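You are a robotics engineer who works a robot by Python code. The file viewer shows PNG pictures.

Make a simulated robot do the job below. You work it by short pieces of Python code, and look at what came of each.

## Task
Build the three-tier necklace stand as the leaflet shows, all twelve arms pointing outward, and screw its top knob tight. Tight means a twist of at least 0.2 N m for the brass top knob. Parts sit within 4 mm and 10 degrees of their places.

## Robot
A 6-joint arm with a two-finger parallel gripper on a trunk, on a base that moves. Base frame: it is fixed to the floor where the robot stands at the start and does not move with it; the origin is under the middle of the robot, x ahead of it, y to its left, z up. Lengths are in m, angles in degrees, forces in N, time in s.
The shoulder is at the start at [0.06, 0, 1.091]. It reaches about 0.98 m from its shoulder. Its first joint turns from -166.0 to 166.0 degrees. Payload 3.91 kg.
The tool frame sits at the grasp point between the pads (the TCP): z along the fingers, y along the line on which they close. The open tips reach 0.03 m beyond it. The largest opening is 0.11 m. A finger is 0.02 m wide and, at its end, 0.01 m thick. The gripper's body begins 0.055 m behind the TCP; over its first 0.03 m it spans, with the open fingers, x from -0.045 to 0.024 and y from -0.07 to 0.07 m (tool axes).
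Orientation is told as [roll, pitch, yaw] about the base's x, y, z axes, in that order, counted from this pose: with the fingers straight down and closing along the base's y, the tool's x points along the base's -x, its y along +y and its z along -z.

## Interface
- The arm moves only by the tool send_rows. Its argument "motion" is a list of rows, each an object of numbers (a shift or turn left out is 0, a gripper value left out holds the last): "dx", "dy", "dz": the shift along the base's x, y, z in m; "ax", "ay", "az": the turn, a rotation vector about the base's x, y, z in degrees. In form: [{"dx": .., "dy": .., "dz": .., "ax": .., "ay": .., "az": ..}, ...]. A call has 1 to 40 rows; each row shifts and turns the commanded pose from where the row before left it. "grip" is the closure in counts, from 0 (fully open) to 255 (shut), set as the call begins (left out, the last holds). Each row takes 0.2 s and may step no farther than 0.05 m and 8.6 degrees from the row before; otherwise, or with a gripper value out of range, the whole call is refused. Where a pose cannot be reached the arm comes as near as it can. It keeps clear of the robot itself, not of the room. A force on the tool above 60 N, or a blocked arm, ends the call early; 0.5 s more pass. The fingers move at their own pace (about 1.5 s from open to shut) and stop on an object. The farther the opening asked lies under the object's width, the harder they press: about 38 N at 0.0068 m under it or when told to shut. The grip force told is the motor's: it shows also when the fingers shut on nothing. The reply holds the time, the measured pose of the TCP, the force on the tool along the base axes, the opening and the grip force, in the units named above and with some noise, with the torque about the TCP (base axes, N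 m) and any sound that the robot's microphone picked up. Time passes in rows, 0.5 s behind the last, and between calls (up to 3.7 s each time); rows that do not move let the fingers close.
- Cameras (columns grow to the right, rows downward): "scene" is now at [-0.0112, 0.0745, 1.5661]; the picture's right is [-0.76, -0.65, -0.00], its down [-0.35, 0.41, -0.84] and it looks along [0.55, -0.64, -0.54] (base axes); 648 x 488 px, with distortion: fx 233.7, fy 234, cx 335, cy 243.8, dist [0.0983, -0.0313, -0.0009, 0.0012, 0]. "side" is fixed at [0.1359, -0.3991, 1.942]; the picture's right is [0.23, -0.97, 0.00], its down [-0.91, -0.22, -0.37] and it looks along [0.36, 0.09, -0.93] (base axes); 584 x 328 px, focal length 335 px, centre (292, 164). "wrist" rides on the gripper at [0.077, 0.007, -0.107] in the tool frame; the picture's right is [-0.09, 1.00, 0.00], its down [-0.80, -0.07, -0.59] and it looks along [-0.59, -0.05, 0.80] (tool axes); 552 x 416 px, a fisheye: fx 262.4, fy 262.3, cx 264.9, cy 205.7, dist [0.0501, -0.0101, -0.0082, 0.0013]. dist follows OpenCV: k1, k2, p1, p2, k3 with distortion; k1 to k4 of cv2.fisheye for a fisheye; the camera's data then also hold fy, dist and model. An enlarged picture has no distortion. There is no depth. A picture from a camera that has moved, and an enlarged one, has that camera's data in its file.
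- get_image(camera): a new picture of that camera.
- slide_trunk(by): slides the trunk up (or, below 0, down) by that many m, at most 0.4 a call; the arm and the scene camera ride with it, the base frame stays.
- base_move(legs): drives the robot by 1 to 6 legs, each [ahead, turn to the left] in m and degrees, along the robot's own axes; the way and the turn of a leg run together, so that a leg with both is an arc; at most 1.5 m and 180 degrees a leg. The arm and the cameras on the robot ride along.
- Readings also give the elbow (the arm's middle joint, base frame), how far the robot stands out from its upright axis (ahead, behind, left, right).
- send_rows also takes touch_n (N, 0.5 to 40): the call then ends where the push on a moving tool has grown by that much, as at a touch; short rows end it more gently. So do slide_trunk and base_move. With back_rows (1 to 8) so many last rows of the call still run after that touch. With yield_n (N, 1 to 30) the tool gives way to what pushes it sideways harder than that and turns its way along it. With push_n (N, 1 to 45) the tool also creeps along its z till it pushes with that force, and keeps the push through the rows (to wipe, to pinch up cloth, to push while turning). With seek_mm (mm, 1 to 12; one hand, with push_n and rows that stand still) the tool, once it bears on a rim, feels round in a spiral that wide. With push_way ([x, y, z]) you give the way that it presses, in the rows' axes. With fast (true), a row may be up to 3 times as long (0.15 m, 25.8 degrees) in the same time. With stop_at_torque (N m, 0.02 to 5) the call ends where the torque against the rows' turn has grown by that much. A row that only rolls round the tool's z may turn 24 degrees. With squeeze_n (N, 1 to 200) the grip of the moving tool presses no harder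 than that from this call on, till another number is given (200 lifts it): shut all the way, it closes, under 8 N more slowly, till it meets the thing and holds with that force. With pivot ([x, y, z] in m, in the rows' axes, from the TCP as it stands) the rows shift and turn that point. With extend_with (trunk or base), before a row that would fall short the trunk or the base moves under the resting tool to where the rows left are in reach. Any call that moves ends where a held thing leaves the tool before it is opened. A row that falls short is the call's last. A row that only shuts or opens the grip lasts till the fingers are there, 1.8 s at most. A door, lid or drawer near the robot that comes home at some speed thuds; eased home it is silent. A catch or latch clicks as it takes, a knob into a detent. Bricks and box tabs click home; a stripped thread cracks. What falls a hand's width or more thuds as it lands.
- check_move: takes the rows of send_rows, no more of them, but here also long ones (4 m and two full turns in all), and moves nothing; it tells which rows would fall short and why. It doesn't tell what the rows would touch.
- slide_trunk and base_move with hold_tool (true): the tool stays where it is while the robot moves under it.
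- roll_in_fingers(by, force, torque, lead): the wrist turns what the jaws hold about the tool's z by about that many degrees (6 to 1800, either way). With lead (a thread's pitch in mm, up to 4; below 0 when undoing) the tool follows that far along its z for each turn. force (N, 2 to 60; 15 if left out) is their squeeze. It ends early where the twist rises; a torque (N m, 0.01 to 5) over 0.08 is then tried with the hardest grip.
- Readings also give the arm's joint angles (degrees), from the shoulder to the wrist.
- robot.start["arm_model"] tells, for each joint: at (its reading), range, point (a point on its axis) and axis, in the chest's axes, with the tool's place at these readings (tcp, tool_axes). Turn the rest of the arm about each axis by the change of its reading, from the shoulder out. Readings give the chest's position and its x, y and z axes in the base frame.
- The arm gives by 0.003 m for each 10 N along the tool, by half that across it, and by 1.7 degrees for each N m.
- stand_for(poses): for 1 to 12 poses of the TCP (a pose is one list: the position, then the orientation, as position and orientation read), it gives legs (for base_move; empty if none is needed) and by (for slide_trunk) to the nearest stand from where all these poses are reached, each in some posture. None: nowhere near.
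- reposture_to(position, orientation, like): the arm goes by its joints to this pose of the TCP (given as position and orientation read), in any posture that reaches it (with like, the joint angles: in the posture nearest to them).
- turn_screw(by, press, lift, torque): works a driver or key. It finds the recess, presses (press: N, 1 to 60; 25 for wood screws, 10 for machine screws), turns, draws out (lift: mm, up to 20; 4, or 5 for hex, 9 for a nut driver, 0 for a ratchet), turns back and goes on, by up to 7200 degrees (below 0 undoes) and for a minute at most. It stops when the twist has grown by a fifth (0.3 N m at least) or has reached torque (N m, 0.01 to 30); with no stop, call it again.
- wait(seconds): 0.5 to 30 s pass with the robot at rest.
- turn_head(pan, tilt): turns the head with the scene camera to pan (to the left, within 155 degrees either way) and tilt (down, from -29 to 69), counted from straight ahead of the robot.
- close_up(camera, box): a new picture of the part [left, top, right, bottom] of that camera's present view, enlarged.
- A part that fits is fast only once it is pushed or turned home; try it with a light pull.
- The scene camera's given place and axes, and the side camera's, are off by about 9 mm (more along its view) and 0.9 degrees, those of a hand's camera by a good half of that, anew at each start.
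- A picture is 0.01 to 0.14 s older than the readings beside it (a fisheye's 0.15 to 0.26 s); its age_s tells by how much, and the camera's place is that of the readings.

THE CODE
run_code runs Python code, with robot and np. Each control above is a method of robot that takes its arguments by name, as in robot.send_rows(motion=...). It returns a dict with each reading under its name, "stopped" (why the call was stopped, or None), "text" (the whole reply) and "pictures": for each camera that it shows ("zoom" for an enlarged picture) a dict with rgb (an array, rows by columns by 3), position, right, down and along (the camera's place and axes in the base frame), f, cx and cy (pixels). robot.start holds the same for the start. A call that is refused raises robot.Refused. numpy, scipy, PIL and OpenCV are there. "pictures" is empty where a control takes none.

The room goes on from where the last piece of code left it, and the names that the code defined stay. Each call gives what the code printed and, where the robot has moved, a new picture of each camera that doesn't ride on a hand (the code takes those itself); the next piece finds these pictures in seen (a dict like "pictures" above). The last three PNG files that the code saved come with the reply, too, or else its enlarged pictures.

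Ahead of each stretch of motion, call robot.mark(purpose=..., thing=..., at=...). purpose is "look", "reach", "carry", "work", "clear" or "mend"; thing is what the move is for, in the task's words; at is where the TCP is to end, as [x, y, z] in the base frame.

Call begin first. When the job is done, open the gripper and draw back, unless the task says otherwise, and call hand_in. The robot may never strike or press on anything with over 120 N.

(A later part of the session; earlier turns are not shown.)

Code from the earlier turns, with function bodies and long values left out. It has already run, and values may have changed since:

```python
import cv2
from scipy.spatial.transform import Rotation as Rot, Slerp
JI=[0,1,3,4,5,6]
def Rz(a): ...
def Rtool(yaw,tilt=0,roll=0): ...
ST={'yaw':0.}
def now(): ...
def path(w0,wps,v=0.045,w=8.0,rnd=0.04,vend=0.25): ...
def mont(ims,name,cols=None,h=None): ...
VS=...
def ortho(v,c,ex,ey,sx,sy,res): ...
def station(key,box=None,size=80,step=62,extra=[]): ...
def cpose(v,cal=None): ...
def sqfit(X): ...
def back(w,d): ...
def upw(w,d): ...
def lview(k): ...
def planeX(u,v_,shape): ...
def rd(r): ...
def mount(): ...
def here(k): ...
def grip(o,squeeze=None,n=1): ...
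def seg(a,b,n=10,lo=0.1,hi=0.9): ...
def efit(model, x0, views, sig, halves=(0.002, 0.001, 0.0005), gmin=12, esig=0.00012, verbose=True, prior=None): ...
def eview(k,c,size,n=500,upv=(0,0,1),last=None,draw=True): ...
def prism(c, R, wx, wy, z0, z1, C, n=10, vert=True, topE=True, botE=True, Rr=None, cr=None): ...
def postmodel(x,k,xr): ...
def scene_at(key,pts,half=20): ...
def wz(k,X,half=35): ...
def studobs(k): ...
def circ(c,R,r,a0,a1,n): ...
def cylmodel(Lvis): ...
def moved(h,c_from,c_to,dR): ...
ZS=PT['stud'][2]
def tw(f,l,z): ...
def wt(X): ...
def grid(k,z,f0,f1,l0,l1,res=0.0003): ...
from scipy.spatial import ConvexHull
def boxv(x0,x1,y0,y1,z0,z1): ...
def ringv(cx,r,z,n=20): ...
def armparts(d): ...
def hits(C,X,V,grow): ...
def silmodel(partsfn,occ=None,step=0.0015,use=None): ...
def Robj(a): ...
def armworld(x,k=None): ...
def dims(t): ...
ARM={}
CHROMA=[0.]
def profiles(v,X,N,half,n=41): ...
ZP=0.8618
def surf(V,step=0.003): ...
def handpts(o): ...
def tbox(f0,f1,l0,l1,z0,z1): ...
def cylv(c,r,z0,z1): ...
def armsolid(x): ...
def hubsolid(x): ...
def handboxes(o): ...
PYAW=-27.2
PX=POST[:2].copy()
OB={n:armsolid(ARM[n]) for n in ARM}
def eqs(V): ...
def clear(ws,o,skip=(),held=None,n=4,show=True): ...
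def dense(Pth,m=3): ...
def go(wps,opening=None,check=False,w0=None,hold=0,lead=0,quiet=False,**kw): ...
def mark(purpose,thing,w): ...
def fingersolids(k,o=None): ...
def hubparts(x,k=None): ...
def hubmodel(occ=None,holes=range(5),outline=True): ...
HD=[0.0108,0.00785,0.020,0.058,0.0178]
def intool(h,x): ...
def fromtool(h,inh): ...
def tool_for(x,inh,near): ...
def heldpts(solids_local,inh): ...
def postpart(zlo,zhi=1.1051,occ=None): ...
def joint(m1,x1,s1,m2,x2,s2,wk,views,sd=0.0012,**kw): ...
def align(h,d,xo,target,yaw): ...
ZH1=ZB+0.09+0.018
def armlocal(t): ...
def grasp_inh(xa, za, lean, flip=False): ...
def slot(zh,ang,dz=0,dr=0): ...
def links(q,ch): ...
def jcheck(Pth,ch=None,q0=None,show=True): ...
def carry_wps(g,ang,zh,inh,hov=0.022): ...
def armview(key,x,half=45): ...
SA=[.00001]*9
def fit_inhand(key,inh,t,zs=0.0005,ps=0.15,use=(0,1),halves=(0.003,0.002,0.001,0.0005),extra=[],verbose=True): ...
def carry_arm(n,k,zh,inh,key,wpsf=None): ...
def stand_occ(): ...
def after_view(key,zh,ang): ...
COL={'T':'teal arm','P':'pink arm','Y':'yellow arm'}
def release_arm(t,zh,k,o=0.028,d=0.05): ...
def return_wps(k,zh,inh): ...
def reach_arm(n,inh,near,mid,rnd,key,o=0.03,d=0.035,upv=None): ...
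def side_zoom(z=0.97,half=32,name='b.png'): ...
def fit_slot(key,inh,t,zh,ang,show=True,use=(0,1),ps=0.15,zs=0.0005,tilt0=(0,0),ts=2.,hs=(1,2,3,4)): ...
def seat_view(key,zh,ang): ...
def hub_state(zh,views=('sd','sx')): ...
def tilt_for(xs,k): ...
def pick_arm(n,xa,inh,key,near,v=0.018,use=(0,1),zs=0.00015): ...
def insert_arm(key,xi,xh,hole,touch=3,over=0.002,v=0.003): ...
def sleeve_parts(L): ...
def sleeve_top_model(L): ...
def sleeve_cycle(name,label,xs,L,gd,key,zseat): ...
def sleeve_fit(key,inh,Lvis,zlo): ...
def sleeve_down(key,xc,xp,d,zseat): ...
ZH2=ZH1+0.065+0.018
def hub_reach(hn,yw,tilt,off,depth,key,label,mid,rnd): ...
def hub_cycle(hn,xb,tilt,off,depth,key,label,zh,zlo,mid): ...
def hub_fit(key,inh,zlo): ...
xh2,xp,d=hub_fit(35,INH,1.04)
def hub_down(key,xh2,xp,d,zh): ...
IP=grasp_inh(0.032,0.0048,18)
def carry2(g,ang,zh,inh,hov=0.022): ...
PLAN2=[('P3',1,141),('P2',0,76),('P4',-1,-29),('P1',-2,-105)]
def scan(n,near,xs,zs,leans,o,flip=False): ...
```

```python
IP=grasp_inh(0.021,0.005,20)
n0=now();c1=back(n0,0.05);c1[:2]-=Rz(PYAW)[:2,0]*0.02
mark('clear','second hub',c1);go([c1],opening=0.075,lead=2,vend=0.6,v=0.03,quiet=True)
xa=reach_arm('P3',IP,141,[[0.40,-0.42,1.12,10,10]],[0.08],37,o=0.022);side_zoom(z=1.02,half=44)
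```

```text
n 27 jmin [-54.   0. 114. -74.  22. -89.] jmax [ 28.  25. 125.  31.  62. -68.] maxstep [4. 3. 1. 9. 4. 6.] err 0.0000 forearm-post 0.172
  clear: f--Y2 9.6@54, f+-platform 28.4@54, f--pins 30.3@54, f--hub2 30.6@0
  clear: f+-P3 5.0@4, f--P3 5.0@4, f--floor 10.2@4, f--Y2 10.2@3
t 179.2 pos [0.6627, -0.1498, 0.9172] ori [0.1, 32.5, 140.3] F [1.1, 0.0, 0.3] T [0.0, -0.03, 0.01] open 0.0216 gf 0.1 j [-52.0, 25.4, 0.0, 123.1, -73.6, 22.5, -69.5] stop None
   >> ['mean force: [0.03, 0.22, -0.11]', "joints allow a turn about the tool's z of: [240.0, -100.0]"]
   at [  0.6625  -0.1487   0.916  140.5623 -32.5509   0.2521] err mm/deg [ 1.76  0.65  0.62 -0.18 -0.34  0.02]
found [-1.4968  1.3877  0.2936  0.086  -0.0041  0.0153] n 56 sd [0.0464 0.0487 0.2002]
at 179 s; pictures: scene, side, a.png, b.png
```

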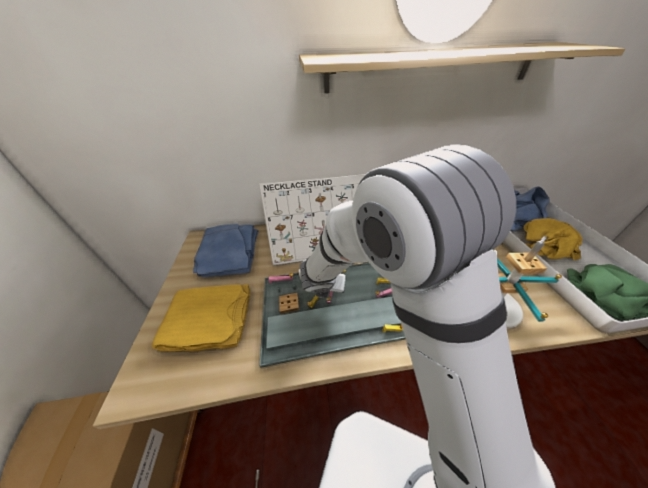

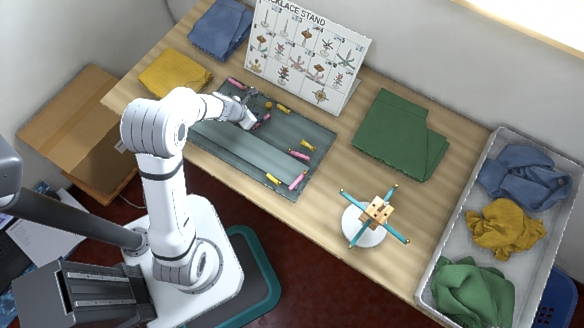

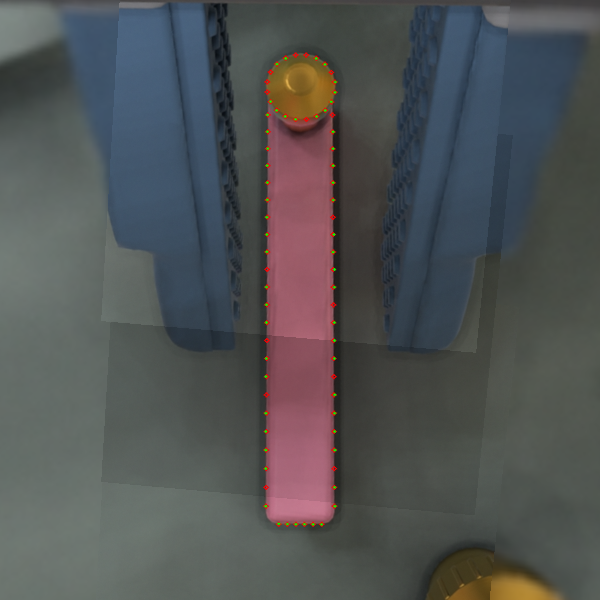

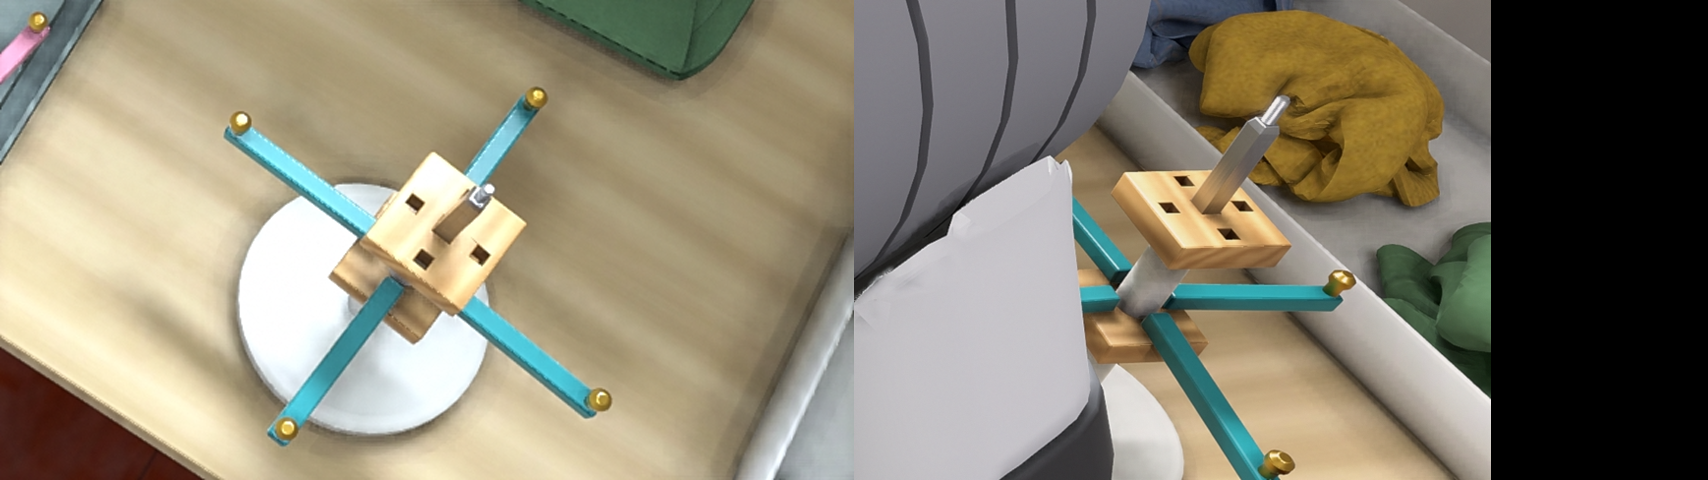

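```python
import inspect
def silmodel(partsfn,occ=None,step=0.0015,use=None,nmax=60):
    cache={}
    def m(x,k,xr):
        key=(k,xr.tobytes());C=cpose(VS[k])[0]
        if key not in cache:
            ps=partsfn(xr,k);sel=[];oc=(occ(k) if occ else [])
            for i,(V,r) in enumerate(ps):
                if use is not None and i not in use: continue
                d=V.mean(0)-C;d/=np.linalg.norm(d);e1=np.cross(d,[.3,.5,.81]);e1/=np.linalg.norm(e1);e2=np.cross(d,e1)
                uv=np.c_[(V-C)@e1,(V-C)@e2]/((V-C)@d)[:,None];hv=ConvexHull(uv).vertices
                for a_,b_ in zip(hv,np.roll(hv,-1)):
                    ln=np.linalg.norm(np.cross(V[b_]-V[a_],d))
                    if ln<0.0006: continue
                    n=max(1,min(nmax,int(ln/step)));ts=(np.arange(n)+.5)/n;X=V[a_]+(V[b_]-V[a_])*ts[:,None]
                    N=np.cross(V[b_]-V[a_],X-C);N/=np.linalg.norm(N,axis=1)[:,None];sg=np.sign(((X-V.mean(0))*N).sum(1));X=X+N*(sg*r)[:,None];ok=np.ones(n,bool)
                    for j,(V2,r2) in enumerate(ps):
                        if j!=i:
                            hh,t0=hits(C,X,V2,r2+0.0006);ok&=~(hh&((t0<1.02)|(i+j==1)))
                    for V2 in oc:
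                        hh,t0=hits(C,X,V2,0.001);ok&=~(hh&(t0<1.0))
                    sel+=[(i,a_,b_,t,s) for t,s in zip(ts[ok],sg[ok])]
            cache[key]=np.array(sel).reshape(-1,5)
        Sx=cache[key];ps=partsfn(x,k);off=np.cumsum([0]+[len(V) for V,r in ps]);VV=np.vstack([V for V,r in ps]);pi=Sx[:,0].astype(int)
        A=VV[off[pi]+Sx[:,1].astype(int)];B=VV[off[pi]+Sx[:,2].astype(int)];X=A+(B-A)*Sx[:,3:4];Tn=(B-A)/np.linalg.norm(B-A,axis=1)[:,None]
        N=np.cross(Tn,X-C);N/=np.linalg.norm(N,axis=1)[:,None];rr=np.array([r for V,r in ps])[pi]
        return np.c_[X+N*(Sx[:,4]*rr)[:,None],Tn]
    return m
def fit_inhand(key,inh,t,zs=0.00015,ps=0.15,use=(0,1),halves=(0.003,0.002,0.001,0.0005),extra=[],verbose=True):
    h=here(key);x0=np.r_[fromtool(h,inh),dims(t)];FSk=fingersolids(key)+extra
    xi=efit(silmodel(armworld,lambda k:FSk,use=use,step=0.001),x0,[key],[.002,.002,zs,.15,ps,.15]+SA,halves=halves,verbose=False)
    ih=intool(h,xi)
    if verbose: print('in hand vs prior mm',(ih[0]-inh[0])*1e3,'deg',Rot.from_matrix(ih[1]@inh[1].T).as_rotvec(degrees=True),'n',efit.last['M'][0][1].sum())
    return ih,xi
HS=hub_state(ZH2)
INH,xi=pick_arm('P3',xa,IP,38,141)
v=carry_arm('P3',1,ZH2,INH,39,carry2)
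_,xi,xh,hole=fit_slot(39,INH,'P',ZH2,PYAW+90,zs=0.00015,tilt0=tilt_for(HS,1),ts=1.)
```

```text
hub state [  0.397   -0.5877   1.0473 -27.3254   0.2398  -0.0377]
t 181.4 pos [0.6744, -0.1634, 0.8872] ori [0.3, 31.9, 141.0] F [0.1, 0.6, 0.1] T [0.0, 0.0, 0.02] open 0.011 gf 37.9 j [-50.2, 30.0, 0.0, 121.4, -80.8, 20.6, -63.8] stop None
   >> ['mean force: [0.31, 0.29, 0.37]', "joints allow a turn about the tool's z of: [230.0, -110.0]"]
in hand vs prior mm [-0.9986  0.0078 -0.6827] deg [-0.0622  0.0227  0.0686] n 35
  n 16 jmin [ -50.    8.  101.  -81.   21. -104.] jmax [  2.  30. 122. -21.  62. -63.] maxstep [ 5.  4.  4. 10.  4.  9.] err 0.0000 forearm-post 0.147
  clear: held-hub2 7.0@28, held-post 9.0@28, held-Y2 19.2@0, held-platform 21.5@0
t 185.2 pos [0.4185, -0.5455, 1.103] ori [-0.1, 19.7, 62.7] F [0.5, 0.3, 0.0] T [-0.06, -0.02, 0.0] open 0.011 gf 38.1 j [2.6, 14.1, 0.0, 101.0, -21.2, 58.3, -103.8] stop None
   >> ['mean force: [-0.32, -0.2, -0.11]', "joints allow a turn about the tool's z of: [270.0, -60.0]"]
   at [  0.4201  -0.5438   1.1036  62.8199 -19.8197  -0.0986] err mm/deg [ 0.28 -0.6   1.58 -0.05 -0.11 -0.06]
in hand vs prior mm [-0.3234  0.0628 -0.0977] deg [-0.0149  0.0056  0.0145] n 33
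hub [ 0.3969 -0.5855  1.0489 62.8047 -0.1087 -0.1179] n 75 sd [0.0373 0.0316 0.1883 0.0547 0.3506 0.4445] 
arm [ 0.4065 -0.5702  1.0706 62.7475  0.1143 -0.0484] 
tip-hole (radial,lateral,z) mm [-2.0131 -1.6241  6.7088] dyaw -0.057156832325937046
at 185 s; pictures: scene, side, a.png
```

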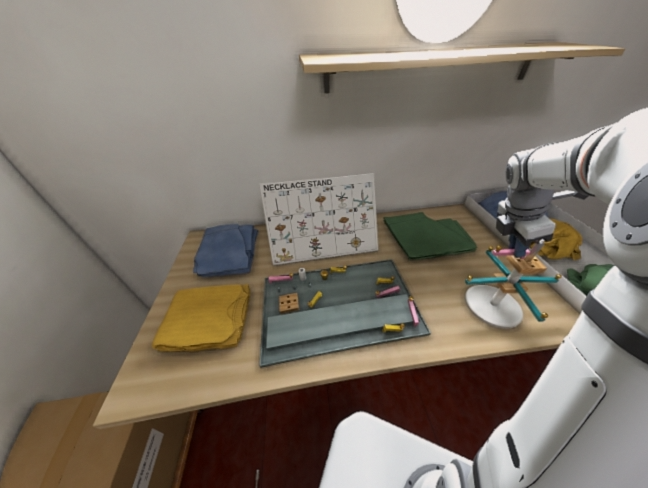

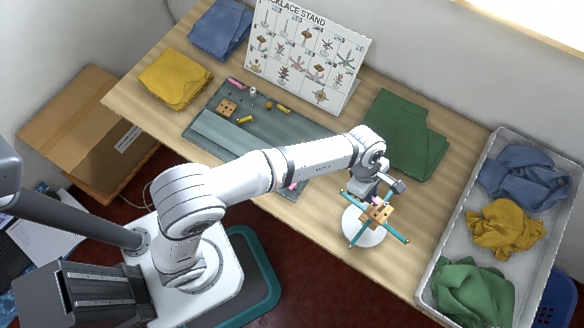

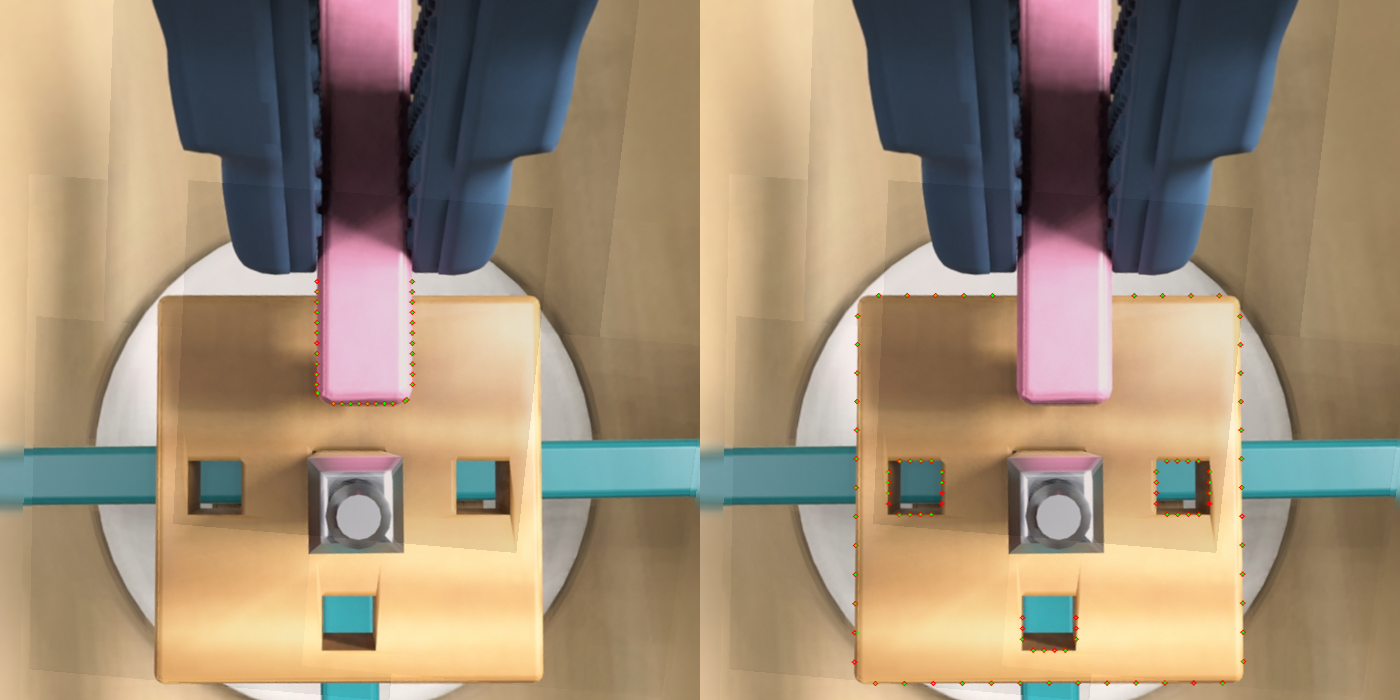

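```python
r=insert_arm(39,xi,xh,hole,over=0.0018);seat_view(40,ZH2,PYAW+90)
```

```text
t 188.2 pos [0.4183, -0.5406, 1.0806] ori [0.0, 19.7, 62.7] F [-0.1, 0.1, 1.1] T [-0.04, 0.01, -0.01] open 0.011 gf 38.1 j [2.3, 14.8, 0.0, 103.8, -22.1, 55.2, -102.0] stop stopped in row 12: the force on the tool changed by as much as was asked; the commanded pose now lies on the row's line, as far along as the tool got
   >> ["joints allow a turn about the tool's z of: [270.0, -70.0]", "stopped in row 12: the force on the tool changed by as much as was asked; the commanded pose now lies on the row's line, as far along as the tool got"]
   at [  0.4194  -0.5403   1.0817  62.7669 -19.8132  -0.0726] err mm/deg [-0.17  1.07  1.59 -0.13 -0.11 -0.03]
went down mm 21.899068060771356 by reading 22.399999999999977 needed 21.746711881757584
at 188 s; pictures: scene, side, a.png
```

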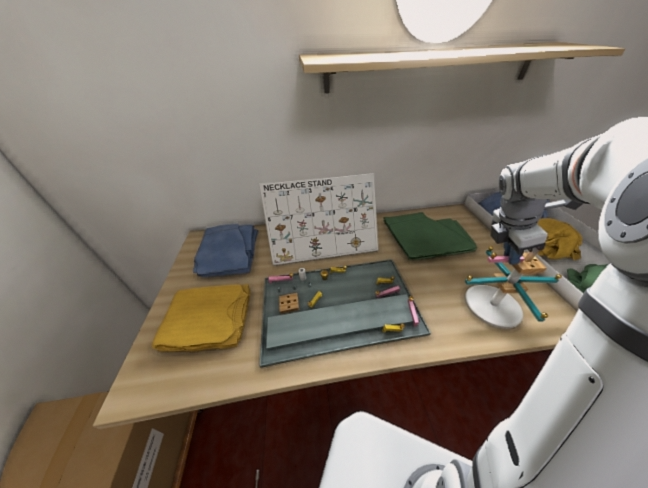

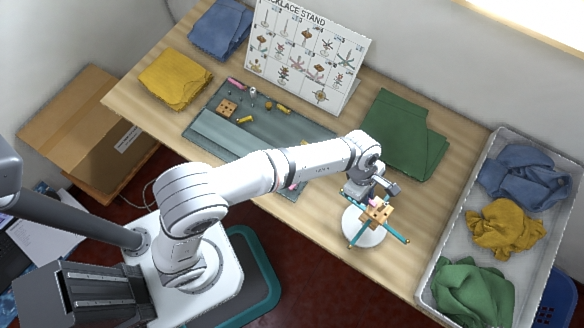

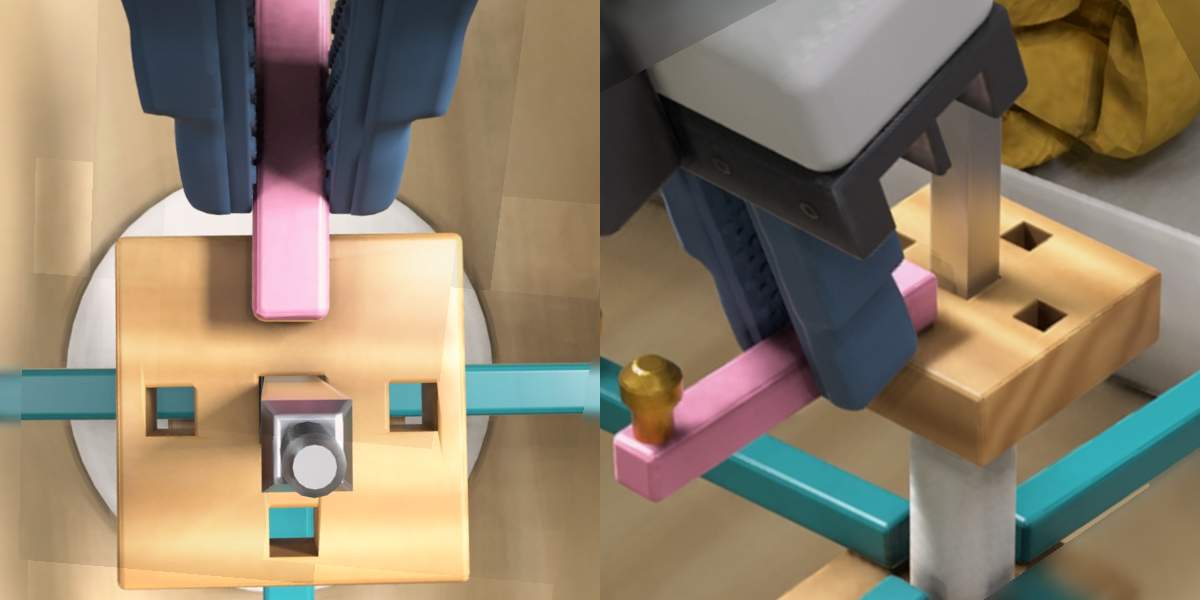

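```python
release_arm('P',ZH2,1,o=0.026)
xa=reach_arm('P2',IP,76,[[0.52,-0.40,1.09,70,-26]],[0.06],41,o=0.019)
wz(41,xa[:3]+Robj(xa[3:6])@[0.025,0.015,0],45)
R_a=Rz(xa[3]);c_=xa[:3]+R_a@[0.025,0,0];c_[2]=ZP+(xa[2]-ARM['P2'][2])
im,X=ortho(VS[41],c_,-R_a[:,1],-R_a[:,0],0.08,0.06,0.0001);im=np.ascontiguousarray(im)
for mm in range(-35,40,5): cv2.line(im,(400-mm*10,0),(400-mm*10,15),(255,255,0));cv2.putText(im,str(mm),(390-mm*10,30),0,.4,(255,255,0))
mont([im],'b.png')
```

```text
n 12 jmin [ -39.   10.  101.  -47.   47. -103.] jmax [  0.  30. 115. -21.  62. -51.] maxstep [6. 4. 2. 3. 2. 6.] err 0.0000 forearm-post 0.181
  clear: f+-onP1 12.6@4, f--onP1 14.8@4, f--Y3 19.1@24, f+-P2 19.6@23
  clear: f+-platform 1.0@3, f--P2 3.5@4, f+-P2 3.5@4, f+-floor 9.9@4
t 193.2 pos [0.5881, -0.3077, 0.9137] ori [-0.2, 32.3, 75.7] F [0.3, -0.3, -0.4] T [0.01, 0.01, 0.0] open 0.0188 gf 0.1 j [-37.1, 30.0, 0.0, 115.0, -46.8, 47.2, -51.1] stop None
   >> ['mean force: [-0.12, -0.1, -0.25]', "joints allow a turn about the tool's z of: [220.0, -120.0]"]
   at [  0.5881  -0.3066   0.9125  75.8663 -32.4058  -0.1952] err mm/deg [ 1.36 -1.15 -2.57 -0.03  0.05  0.13]
found [-0.6004  0.6282  2.1661  0.0962  0.0175  0.0102] n 102 sd [0.0383 0.0786 0.4456]
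at 193 s; pictures: scene, side, a.png, b.png
```

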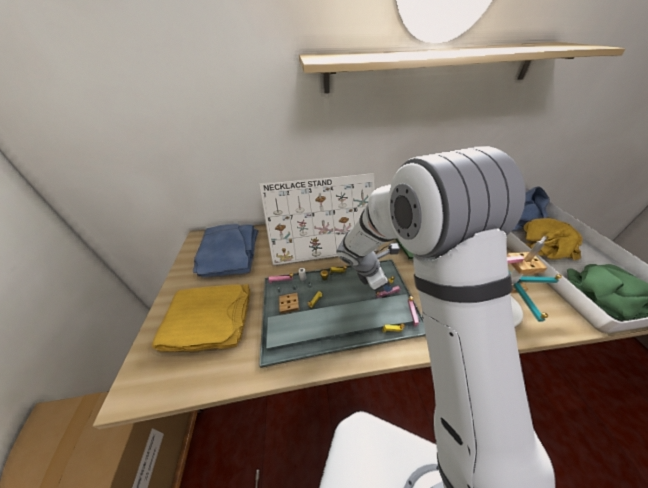

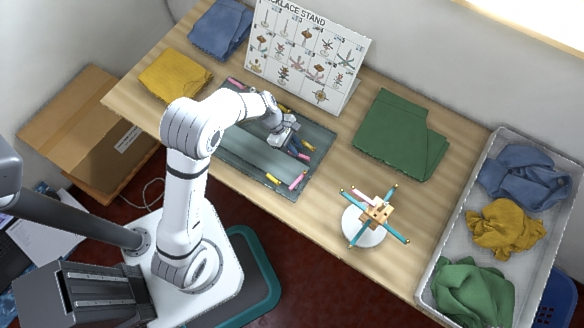

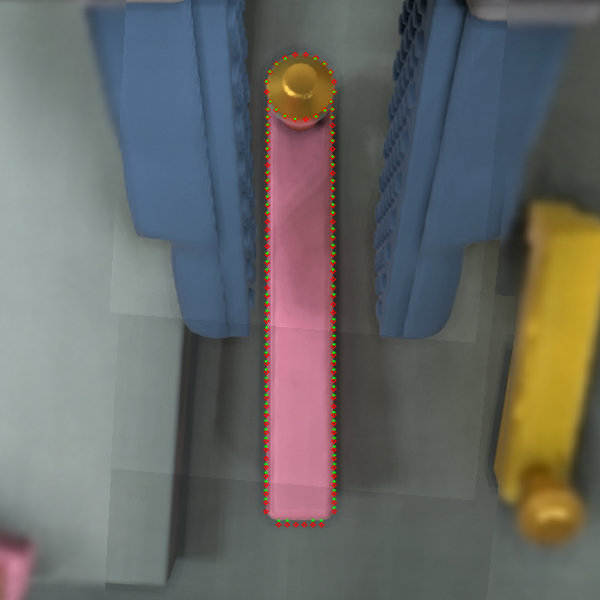

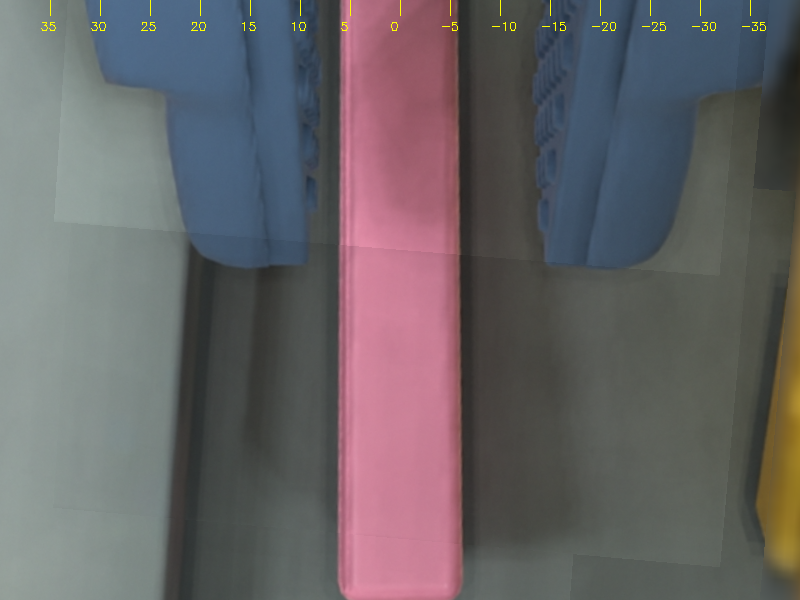

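```python
CHROMA[0]=1
for dz in (0.002,0.004):
    x0=ARM['P2'].copy();x0[:3]+=[-0.0006,0.001,dz]
    xq=efit(silmodel(armworld,fingersolids,step=0.001,nmax=20),x0,[41],[.0015,.0015,.003]+[.4,.15,.15]+SA,halves=(0.002,0.0015,0.001,0.0005),verbose=False);print((xq-ARM['P2'])[:6]*[1e3,1e3,1e3,1,1,1],efit.last['M'][0][1].sum(),efit.last['sd'][:3]*1e3)
mont([eview(41,xq[:3]+Robj(xq[3:6])@[0.035,0,0.006],0.1,900,upv=Robj(xq[3:6])[:,0])],'a.png')
print(ST['r']['position'],now())
```

```text
[-0.5407  0.8549  0.2651  0.0717  0.0034 -0.0056] 56 [0.0506 0.0397 0.1808]
[-0.5339  0.8359  0.2299  0.0831  0.0165  0.0031] 66 [0.0457 0.0362 0.1711]
[0.5881, -0.3077, 0.9137] [  0.5881  -0.3066   0.9125  75.8663 -32.4058  -0.1952]
at 193 s; pictures: a.png
```

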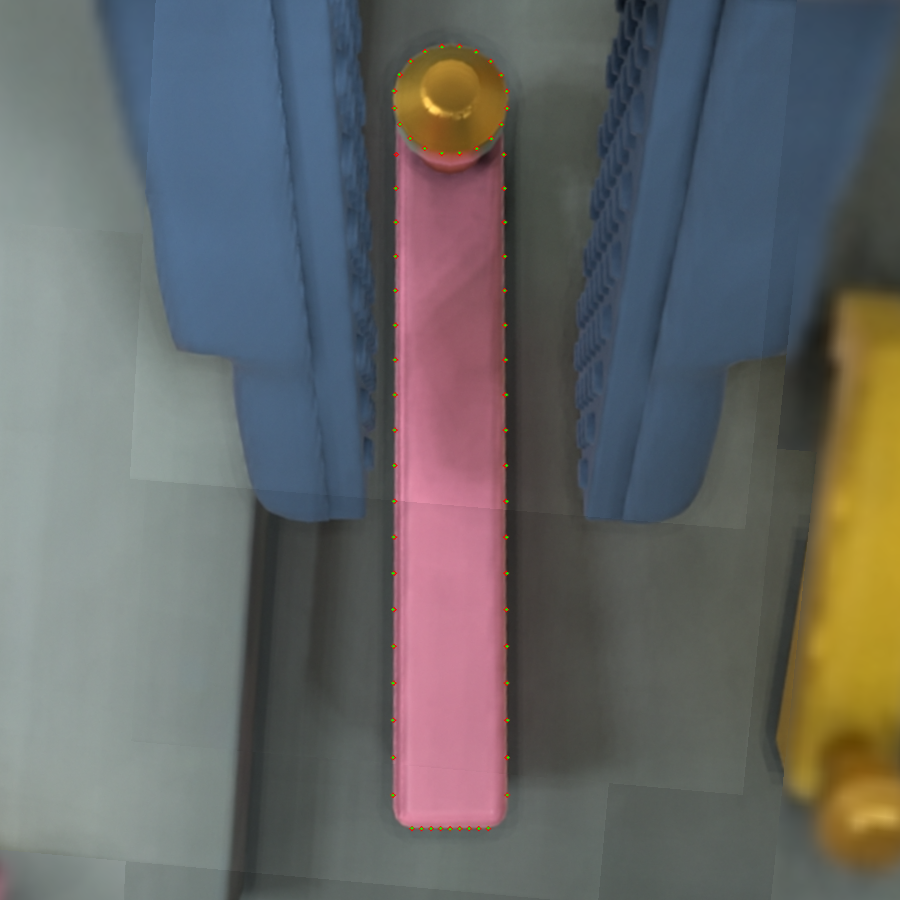

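```python
def reach_arm(n,inh,near,mid,rnd,key,o=0.03,d=0.035,upv=None):
    g=tool_for(ARM[n],inh,near);pre=back(g,d);n0=now();wps=mid+[back(g,d+0.05),pre];rnd=list(rnd)+[0.04]
    Pth=path(n0,wps,rnd=rnd);Q=jcheck(Pth,q0=np.array(ST['r']['joint angles'])[JI]);c=clear(dense(Pth,2),max(o,ST['r']['opening']));clear(np.linspace(pre,g,5),o)
    assert c>0.004 and np.abs(Q[:,4]).max()<113 and np.abs(Q[:,5]).max()<170 and Q[:,4].min()>8
    mark('reach',COL[n[0]],g);go(wps,w0=n0,rnd=rnd,opening=o,hold=2)
    armview(key,ARM[n]);CHROMA[0]=1
    xa=efit(silmodel(armworld,fingersolids,step=0.001,nmax=18),ARM[n],[key],[.0015]*3+[.4,.15,.15]+SA,halves=(0.004,0.003,0.002,0.0015,0.001,0.0005),verbose=False)
    print('found',(xa-ARM[n])[:6]*[1e3,1e3,1e3,1,1,1],'n',efit.last['M'][0][1].sum(),'sd',efit.last['sd'][:3]*1e3)
    L=xa[6];mont([eview(key,xa[:3]+Robj(xa[3:6])@[L/2-.006,0,0.006],L+0.03,700,upv=Robj(xa[3:6])[:,0])],'a.png')
    return xa
def pick_arm(n,xa,inh,key,near,v=0.018,use=(0,1),zs=0.00015,side=0.,touch=None):
    g=tool_for(xa,inh,near);g[:3]+=Robj(xa[3:6])[:,1]*side
    if touch:
        r=go([g[:]+np.r_[-Rtool(*g[3:])[:,2]*0.018,0,0,0],g],v=0.006,rnd=0.005,vend=0.4,quiet=True,touch_n=touch);assert not r['stopped']
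    else: go([g],v=v,quiet=True)
    r=grip(0);assert 0.0095<r['opening']<0.0125
    armview(key,xa);CHROMA[0]=1
    h=here(key);xq=fromtool(h,inh);xq[4]=xa[4];xq[:3]+=0;ih=intool(h,xq)
    return fit_inhand(key,ih,n[0],use=use,zs=zs)
side_zoom(z=1.02,half=44,name='c.png');HS=hub_state(ZH2,views=('sd',))
INH,xi=pick_arm('P2',xq,IP,42,76,side=-0.0006,touch=4)
v=carry_arm('P2',0,ZH2,INH,43,carry2)
_,xi,xh,hole=fit_slot(43,INH,'P',ZH2,PYAW,zs=0.00015,tilt0=tilt_for(HS,0),ts=1.5)
```

```text
hub state [  0.3973  -0.5871   1.0473 -26.2826  -0.0837  -2.3809]
t 196.0 pos [0.58, -0.3235, 0.8858] ori [-0.2, 32.3, 75.7] F [-0.8, 1.1, -0.2] T [0.03, 0.0, -0.03] open 0.0109 gf 37.8 j [-35.0, 32.8, 0.0, 115.8, -50.5, 43.9, -48.4] stop None
   >> ['mean force: [-0.14, -0.08, 0.25]', "joints allow a turn about the tool's z of: [220.0, -120.0]"]
in hand vs prior mm [-0.0458 -0.0828 -0.0974] deg [-0.0111  0.0246 -0.076 ] n 35
  n 18 jmin [-35.  26.  63. -51.  44. -57.] jmax [  8.  38. 116. -10.  99. -29.] maxstep [3. 3. 5. 5. 5. 4.] err 0.0000 forearm-post 0.137
  clear: held-hub2 7.0@32, held-post 9.0@32, held-onP1 10.0@32, held-platform 22.3@0
t 200.1 pos [0.4416, -0.6118, 1.1013] ori [-0.1, 20.2, -27.2] F [0.5, -0.4, 0.3] T [-0.02, -0.01, 0.01] open 0.0109 gf 37.3 j [7.8, 38.2, 0.0, 63.3, -9.9, 96.2, -28.8] stop None
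   >> ['mean force: [0.21, -0.26, -0.21]', "joints allow a turn about the tool's z of: [200.0, -140.0]"]
   at [  0.4416  -0.6122   1.1032 -27.1102 -20.2606  -0.1855] err mm/deg [-1.03 -1.24  1.05  0.17 -0.25 -0.15]
in hand vs prior mm [0.0876 0.0959 0.0329] deg [-0.0466  0.0413 -0.0434] n 33
hub [  0.3967  -0.5861   1.0481 -26.5086   0.443   -3.3735] n 57 sd [0.0432 0.0404 0.2181 0.0742 0.4792 0.496 ] 
arm [  0.4135  -0.598    1.0702 -26.9543   0.2882  -0.0784] 
tip-hole (radial,lateral,z) mm [ 0.381  -3.1755  7.2361] dyaw -0.44579101900185947
at 200 s; pictures: scene, side, c.png, a.png
```

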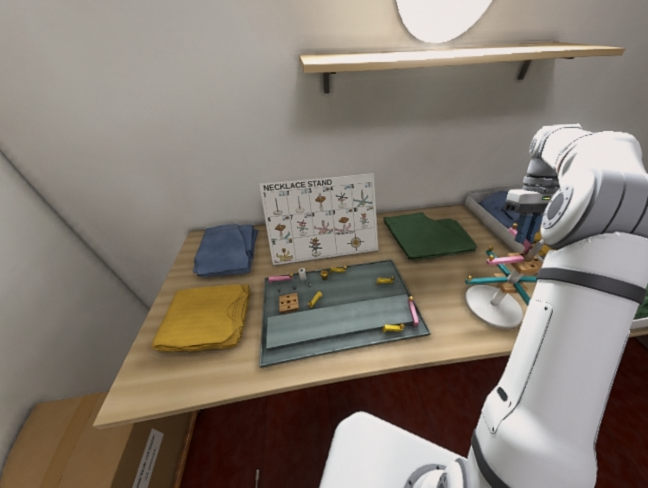

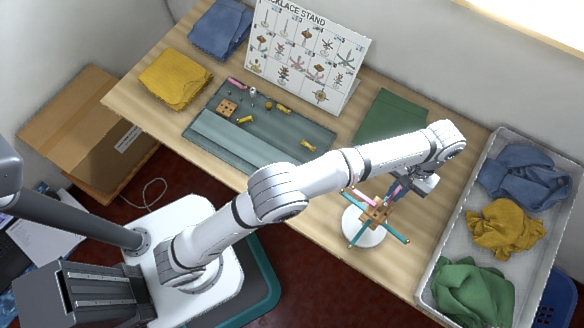

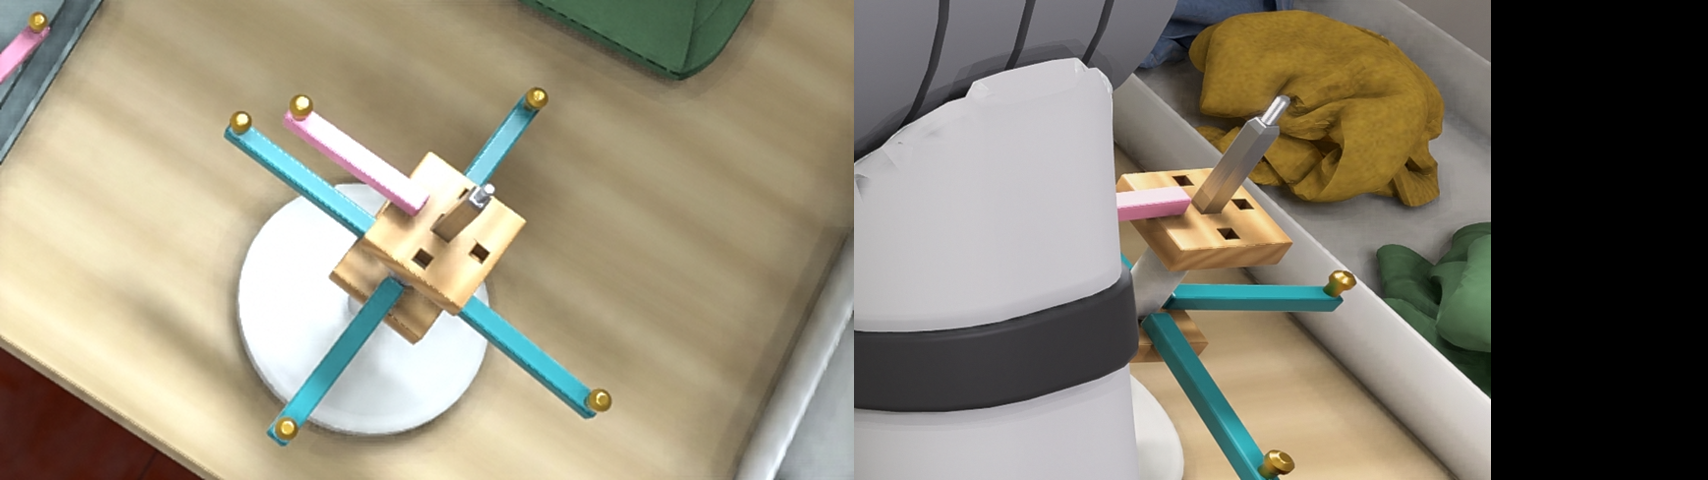

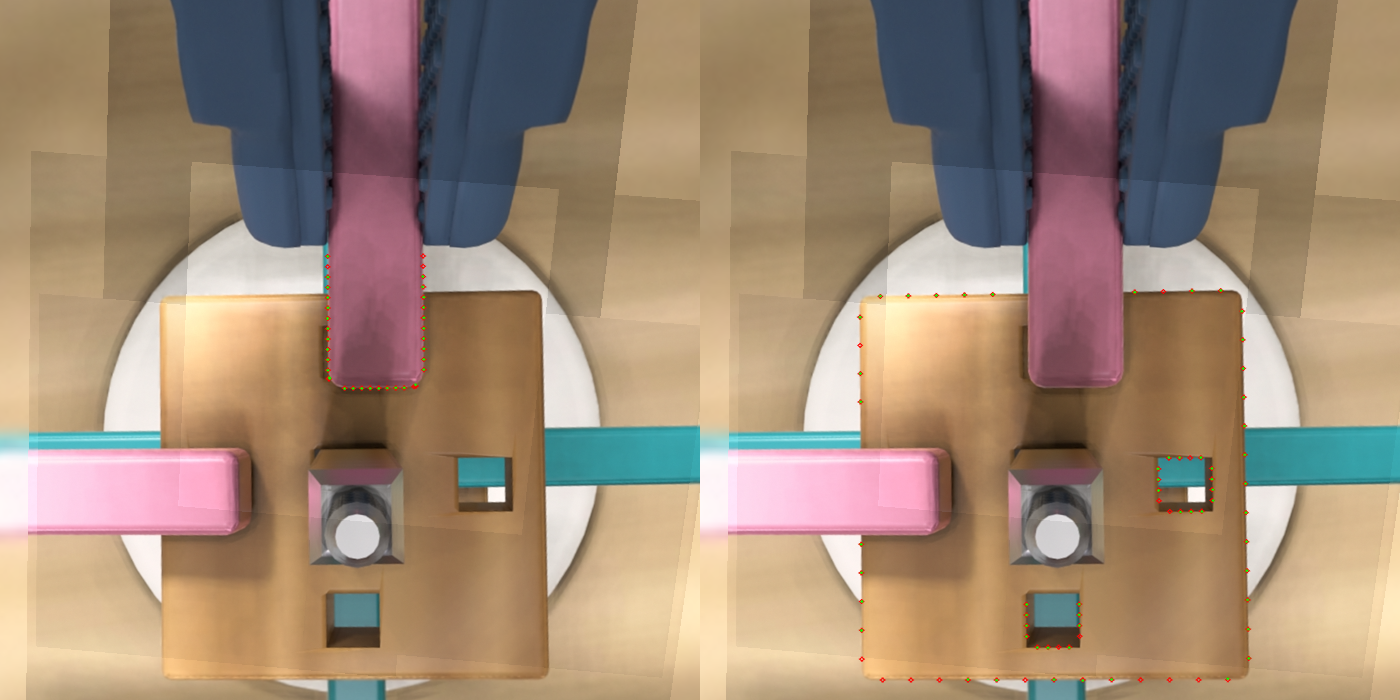

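```python
r=insert_arm(43,xi,xh,hole,over=0.0018);seat_view(44,ZH2,PYAW)
```

```text
t 203.0 pos [0.4425, -0.6088, 1.0816] ori [-0.2, 19.8, -26.7] F [0.5, 0.4, 0.5] T [0.02, 0.05, 0.02] open 0.0109 gf 38.2 j [7.5, 37.9, 0.0, 67.0, -9.8, 92.4, -28.4] stop stopped in row 12: the force on the tool changed by as much as was asked; the commanded pose now lies on the row's line, as far along as the tool got
   >> ["joints allow a turn about the tool's z of: [200.0, -140.0]", "stopped in row 12: the force on the tool changed by as much as was asked; the commanded pose now lies on the row's line, as far along as the tool got"]
   at [  0.443   -0.6088   1.0808 -26.5874 -19.8849  -0.1772] err mm/deg [ 0.65  0.37  1.51  0.05  0.09 -0.08]
went down mm 22.36926214361512 by reading 19.700000000000053 needed 22.08123884202351
at 203 s; pictures: scene, side, a.png
```

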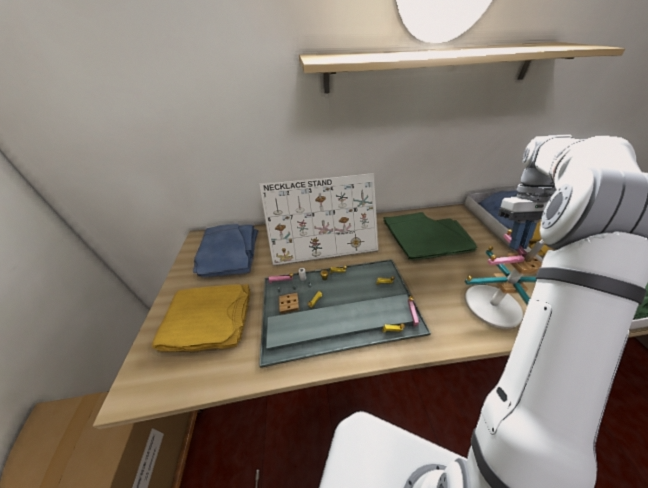

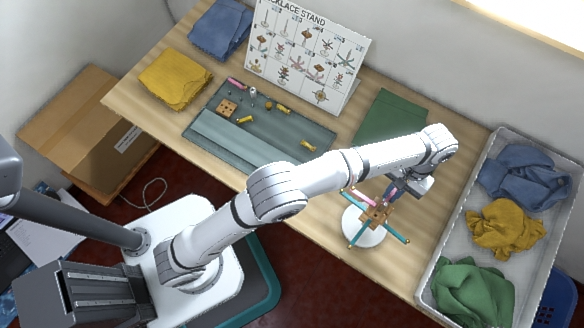

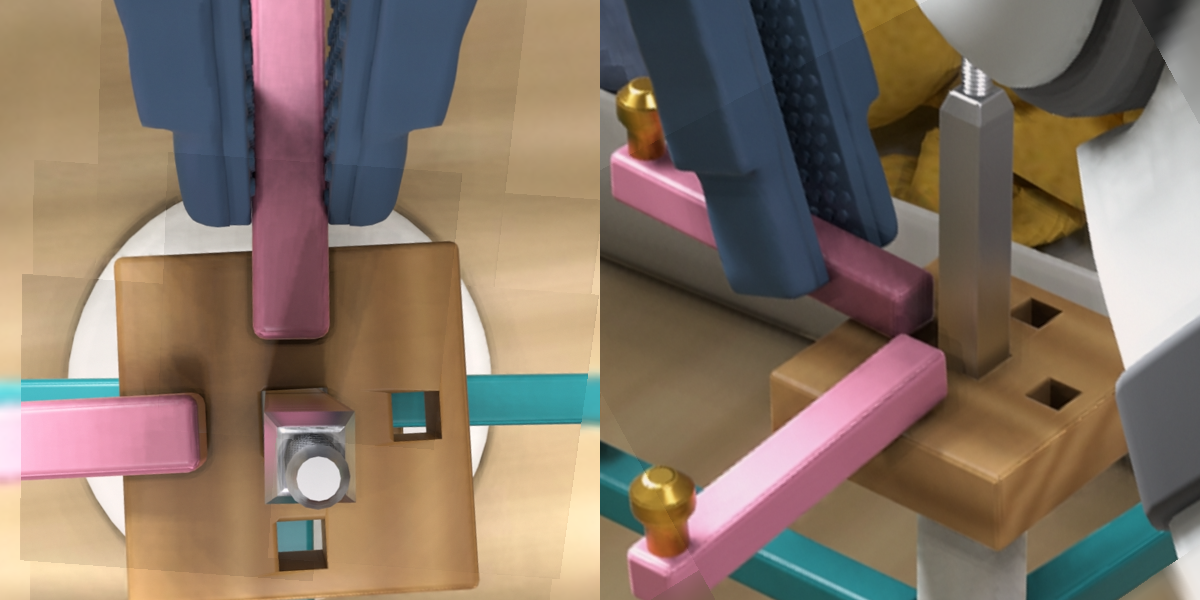

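```python
def seat_check(key,inh,t,zh,ang,scene=True):
    CHROMA[0]=1;ih,xi=fit_inhand(key,inh,t,extra=OB['post'],verbose=False)
    CHROMA[0]=0.6;occ=armsolid(xi)+fingersolids(key)+[V.mean(0)+(V-V.mean(0))*1.15 for V in stand_occ()]
    xh=efit(hubmodel(lambda k:occ,holes=(1,2,3,4)),np.r_[PX,zh,ang,0,0,HD],[key],[.002,.002,.0012,3.,3,3]+[.00005,.00005,.00001,.00005,.0001],halves=(0.004,0.0025,0.0015,0.0008,0.0005),verbose=False)
    print('hub',xh[:6],'arm in hub mm',Robj(xh[3:6]).T@(xi[:3]-xh[:3])*1e3);return xh
xh=seat_check(44,INH,'P',ZH2,PYAW)
mont([eview(44,np.r_[PX,ZH2],0.1,600,upv=Rz(PYAW)[:,0]),eview('s44',slot(ZH2,PYAW,.003,0)[:3],0.05,600,draw=False)],'a.png')
```

```text
hub [  0.397   -0.5869   1.0472 -24.2292   0.7464   0.2438] arm in hub mm [19.7613  0.0909  0.6536]
at 203 s; pictures: a.png
```

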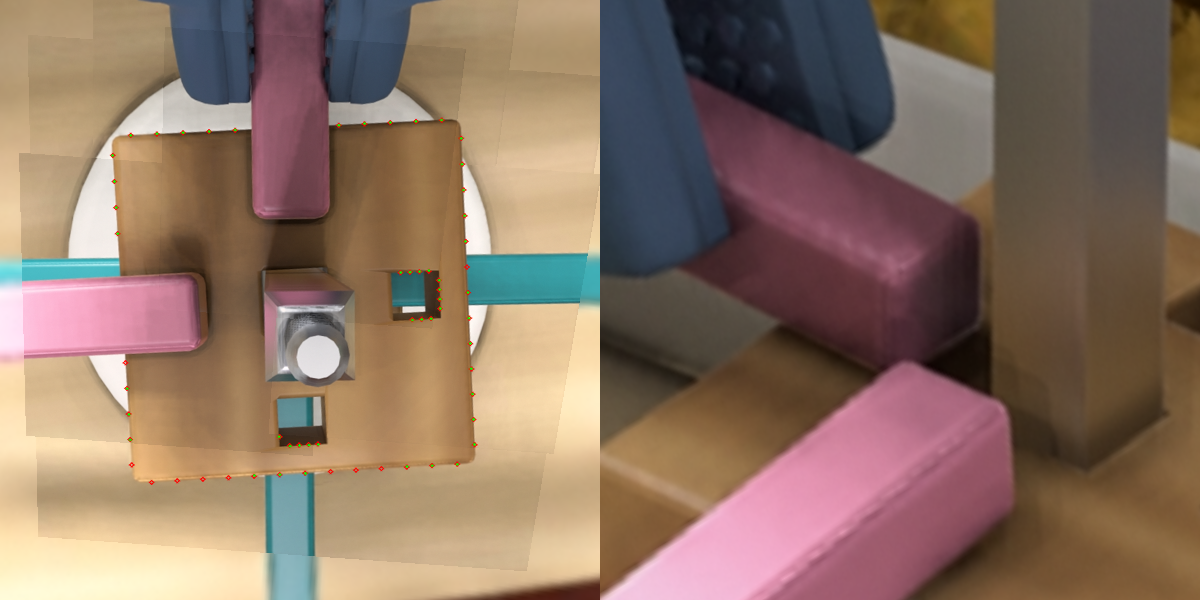

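```python
def insert_arm(key,xi,xh,hole,ang,touch=3,over=0.0018,v=0.003):
    h=here(key);tg=hole+Robj(xh[3:6])@[0,0,-0.005];tg[2]=hole[2]
    ya=ang+0.5*((xh[3]-ang+180)%360-180)
    w1=moved(h,xi[:3],tg+[0,0,0.015+0.003],Rz(ya)@Robj(xi[3:6]).T);wm=upw(w1,-0.008)
    cen=xh[:3]+Robj(xh[3:6])@[0,0,-0.009];nom=np.r_[cen[:2],xh[2]]+Rz(ang)@[0.02,0,0];print('square-up shift mm',(nom-tg)[:2]*1e3)
    w2=moved(h,xi[:3],nom-[0,0,over],Rz(ang)@Robj(xi[3:6]).T)
    r=go([w1,wm,w2],w0=h,v=v,w=1,rnd=0.001,vend=0.4,touch_n=touch,hold=2)
    print('went down mm',(h[2]-now()[2])*1e3,'needed',(xi[2]-xh[2])*1e3)
    return r
release_arm('P',ZH2,0,o=0.026)
IP4=grasp_inh(0.021,0.0055,20)
xa=reach_arm('P4',IP4,-29,[[0.50,-0.50,1.13,-27,-20]],[0.06],45,o=0.026);side_zoom(z=1.02,half=44);HS=hub_state(ZH2,views=('sd',))
```

```text
n 12 jmin [-15.  25.  56. -10.  61. -29.] jmax [  7.  40. 111.  -2. 101.  -4.] maxstep [3. 3. 7. 1. 5. 4.] err 0.0000 forearm-post 0.159
  clear: f+-P4 19.7@23, f--P4 19.7@23, f+-onP0 22.3@0, f--onP0 22.4@0
  clear: f+-platform 1.9@4, f--platform 2.7@4, f--P4 7.0@4, f+-P4 7.0@4
t 207.9 pos [0.491, -0.3479, 0.9284] ori [0.0, 20.0, -28.5] F [0.4, -1.5, -0.1] T [-0.02, 0.01, 0.04] open 0.0258 gf 0.1 j [-14.4, 27.9, 0.0, 111.3, -2.2, 60.7, -4.3] stop None
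   >> ['mean force: [0.3, -0.16, -0.05]', "joints allow a turn about the tool's z of: [170.0, -160.0]"]
   at [  0.4919  -0.3477   0.9273 -28.4629 -20.0446  -0.0222] err mm/deg [-1.28 -0.49 -1.01  0.36  0.02  0.13]
found [-1.2261  0.3371  0.5103  0.0972 -0.0151  0.0101] n 50 sd [0.0474 0.0528 0.178 ]
hub state [  0.3981  -0.5876   1.0472 -25.5602   3.1279  -2.0648]
at 208 s; pictures: scene, side, a.png, b.png
```

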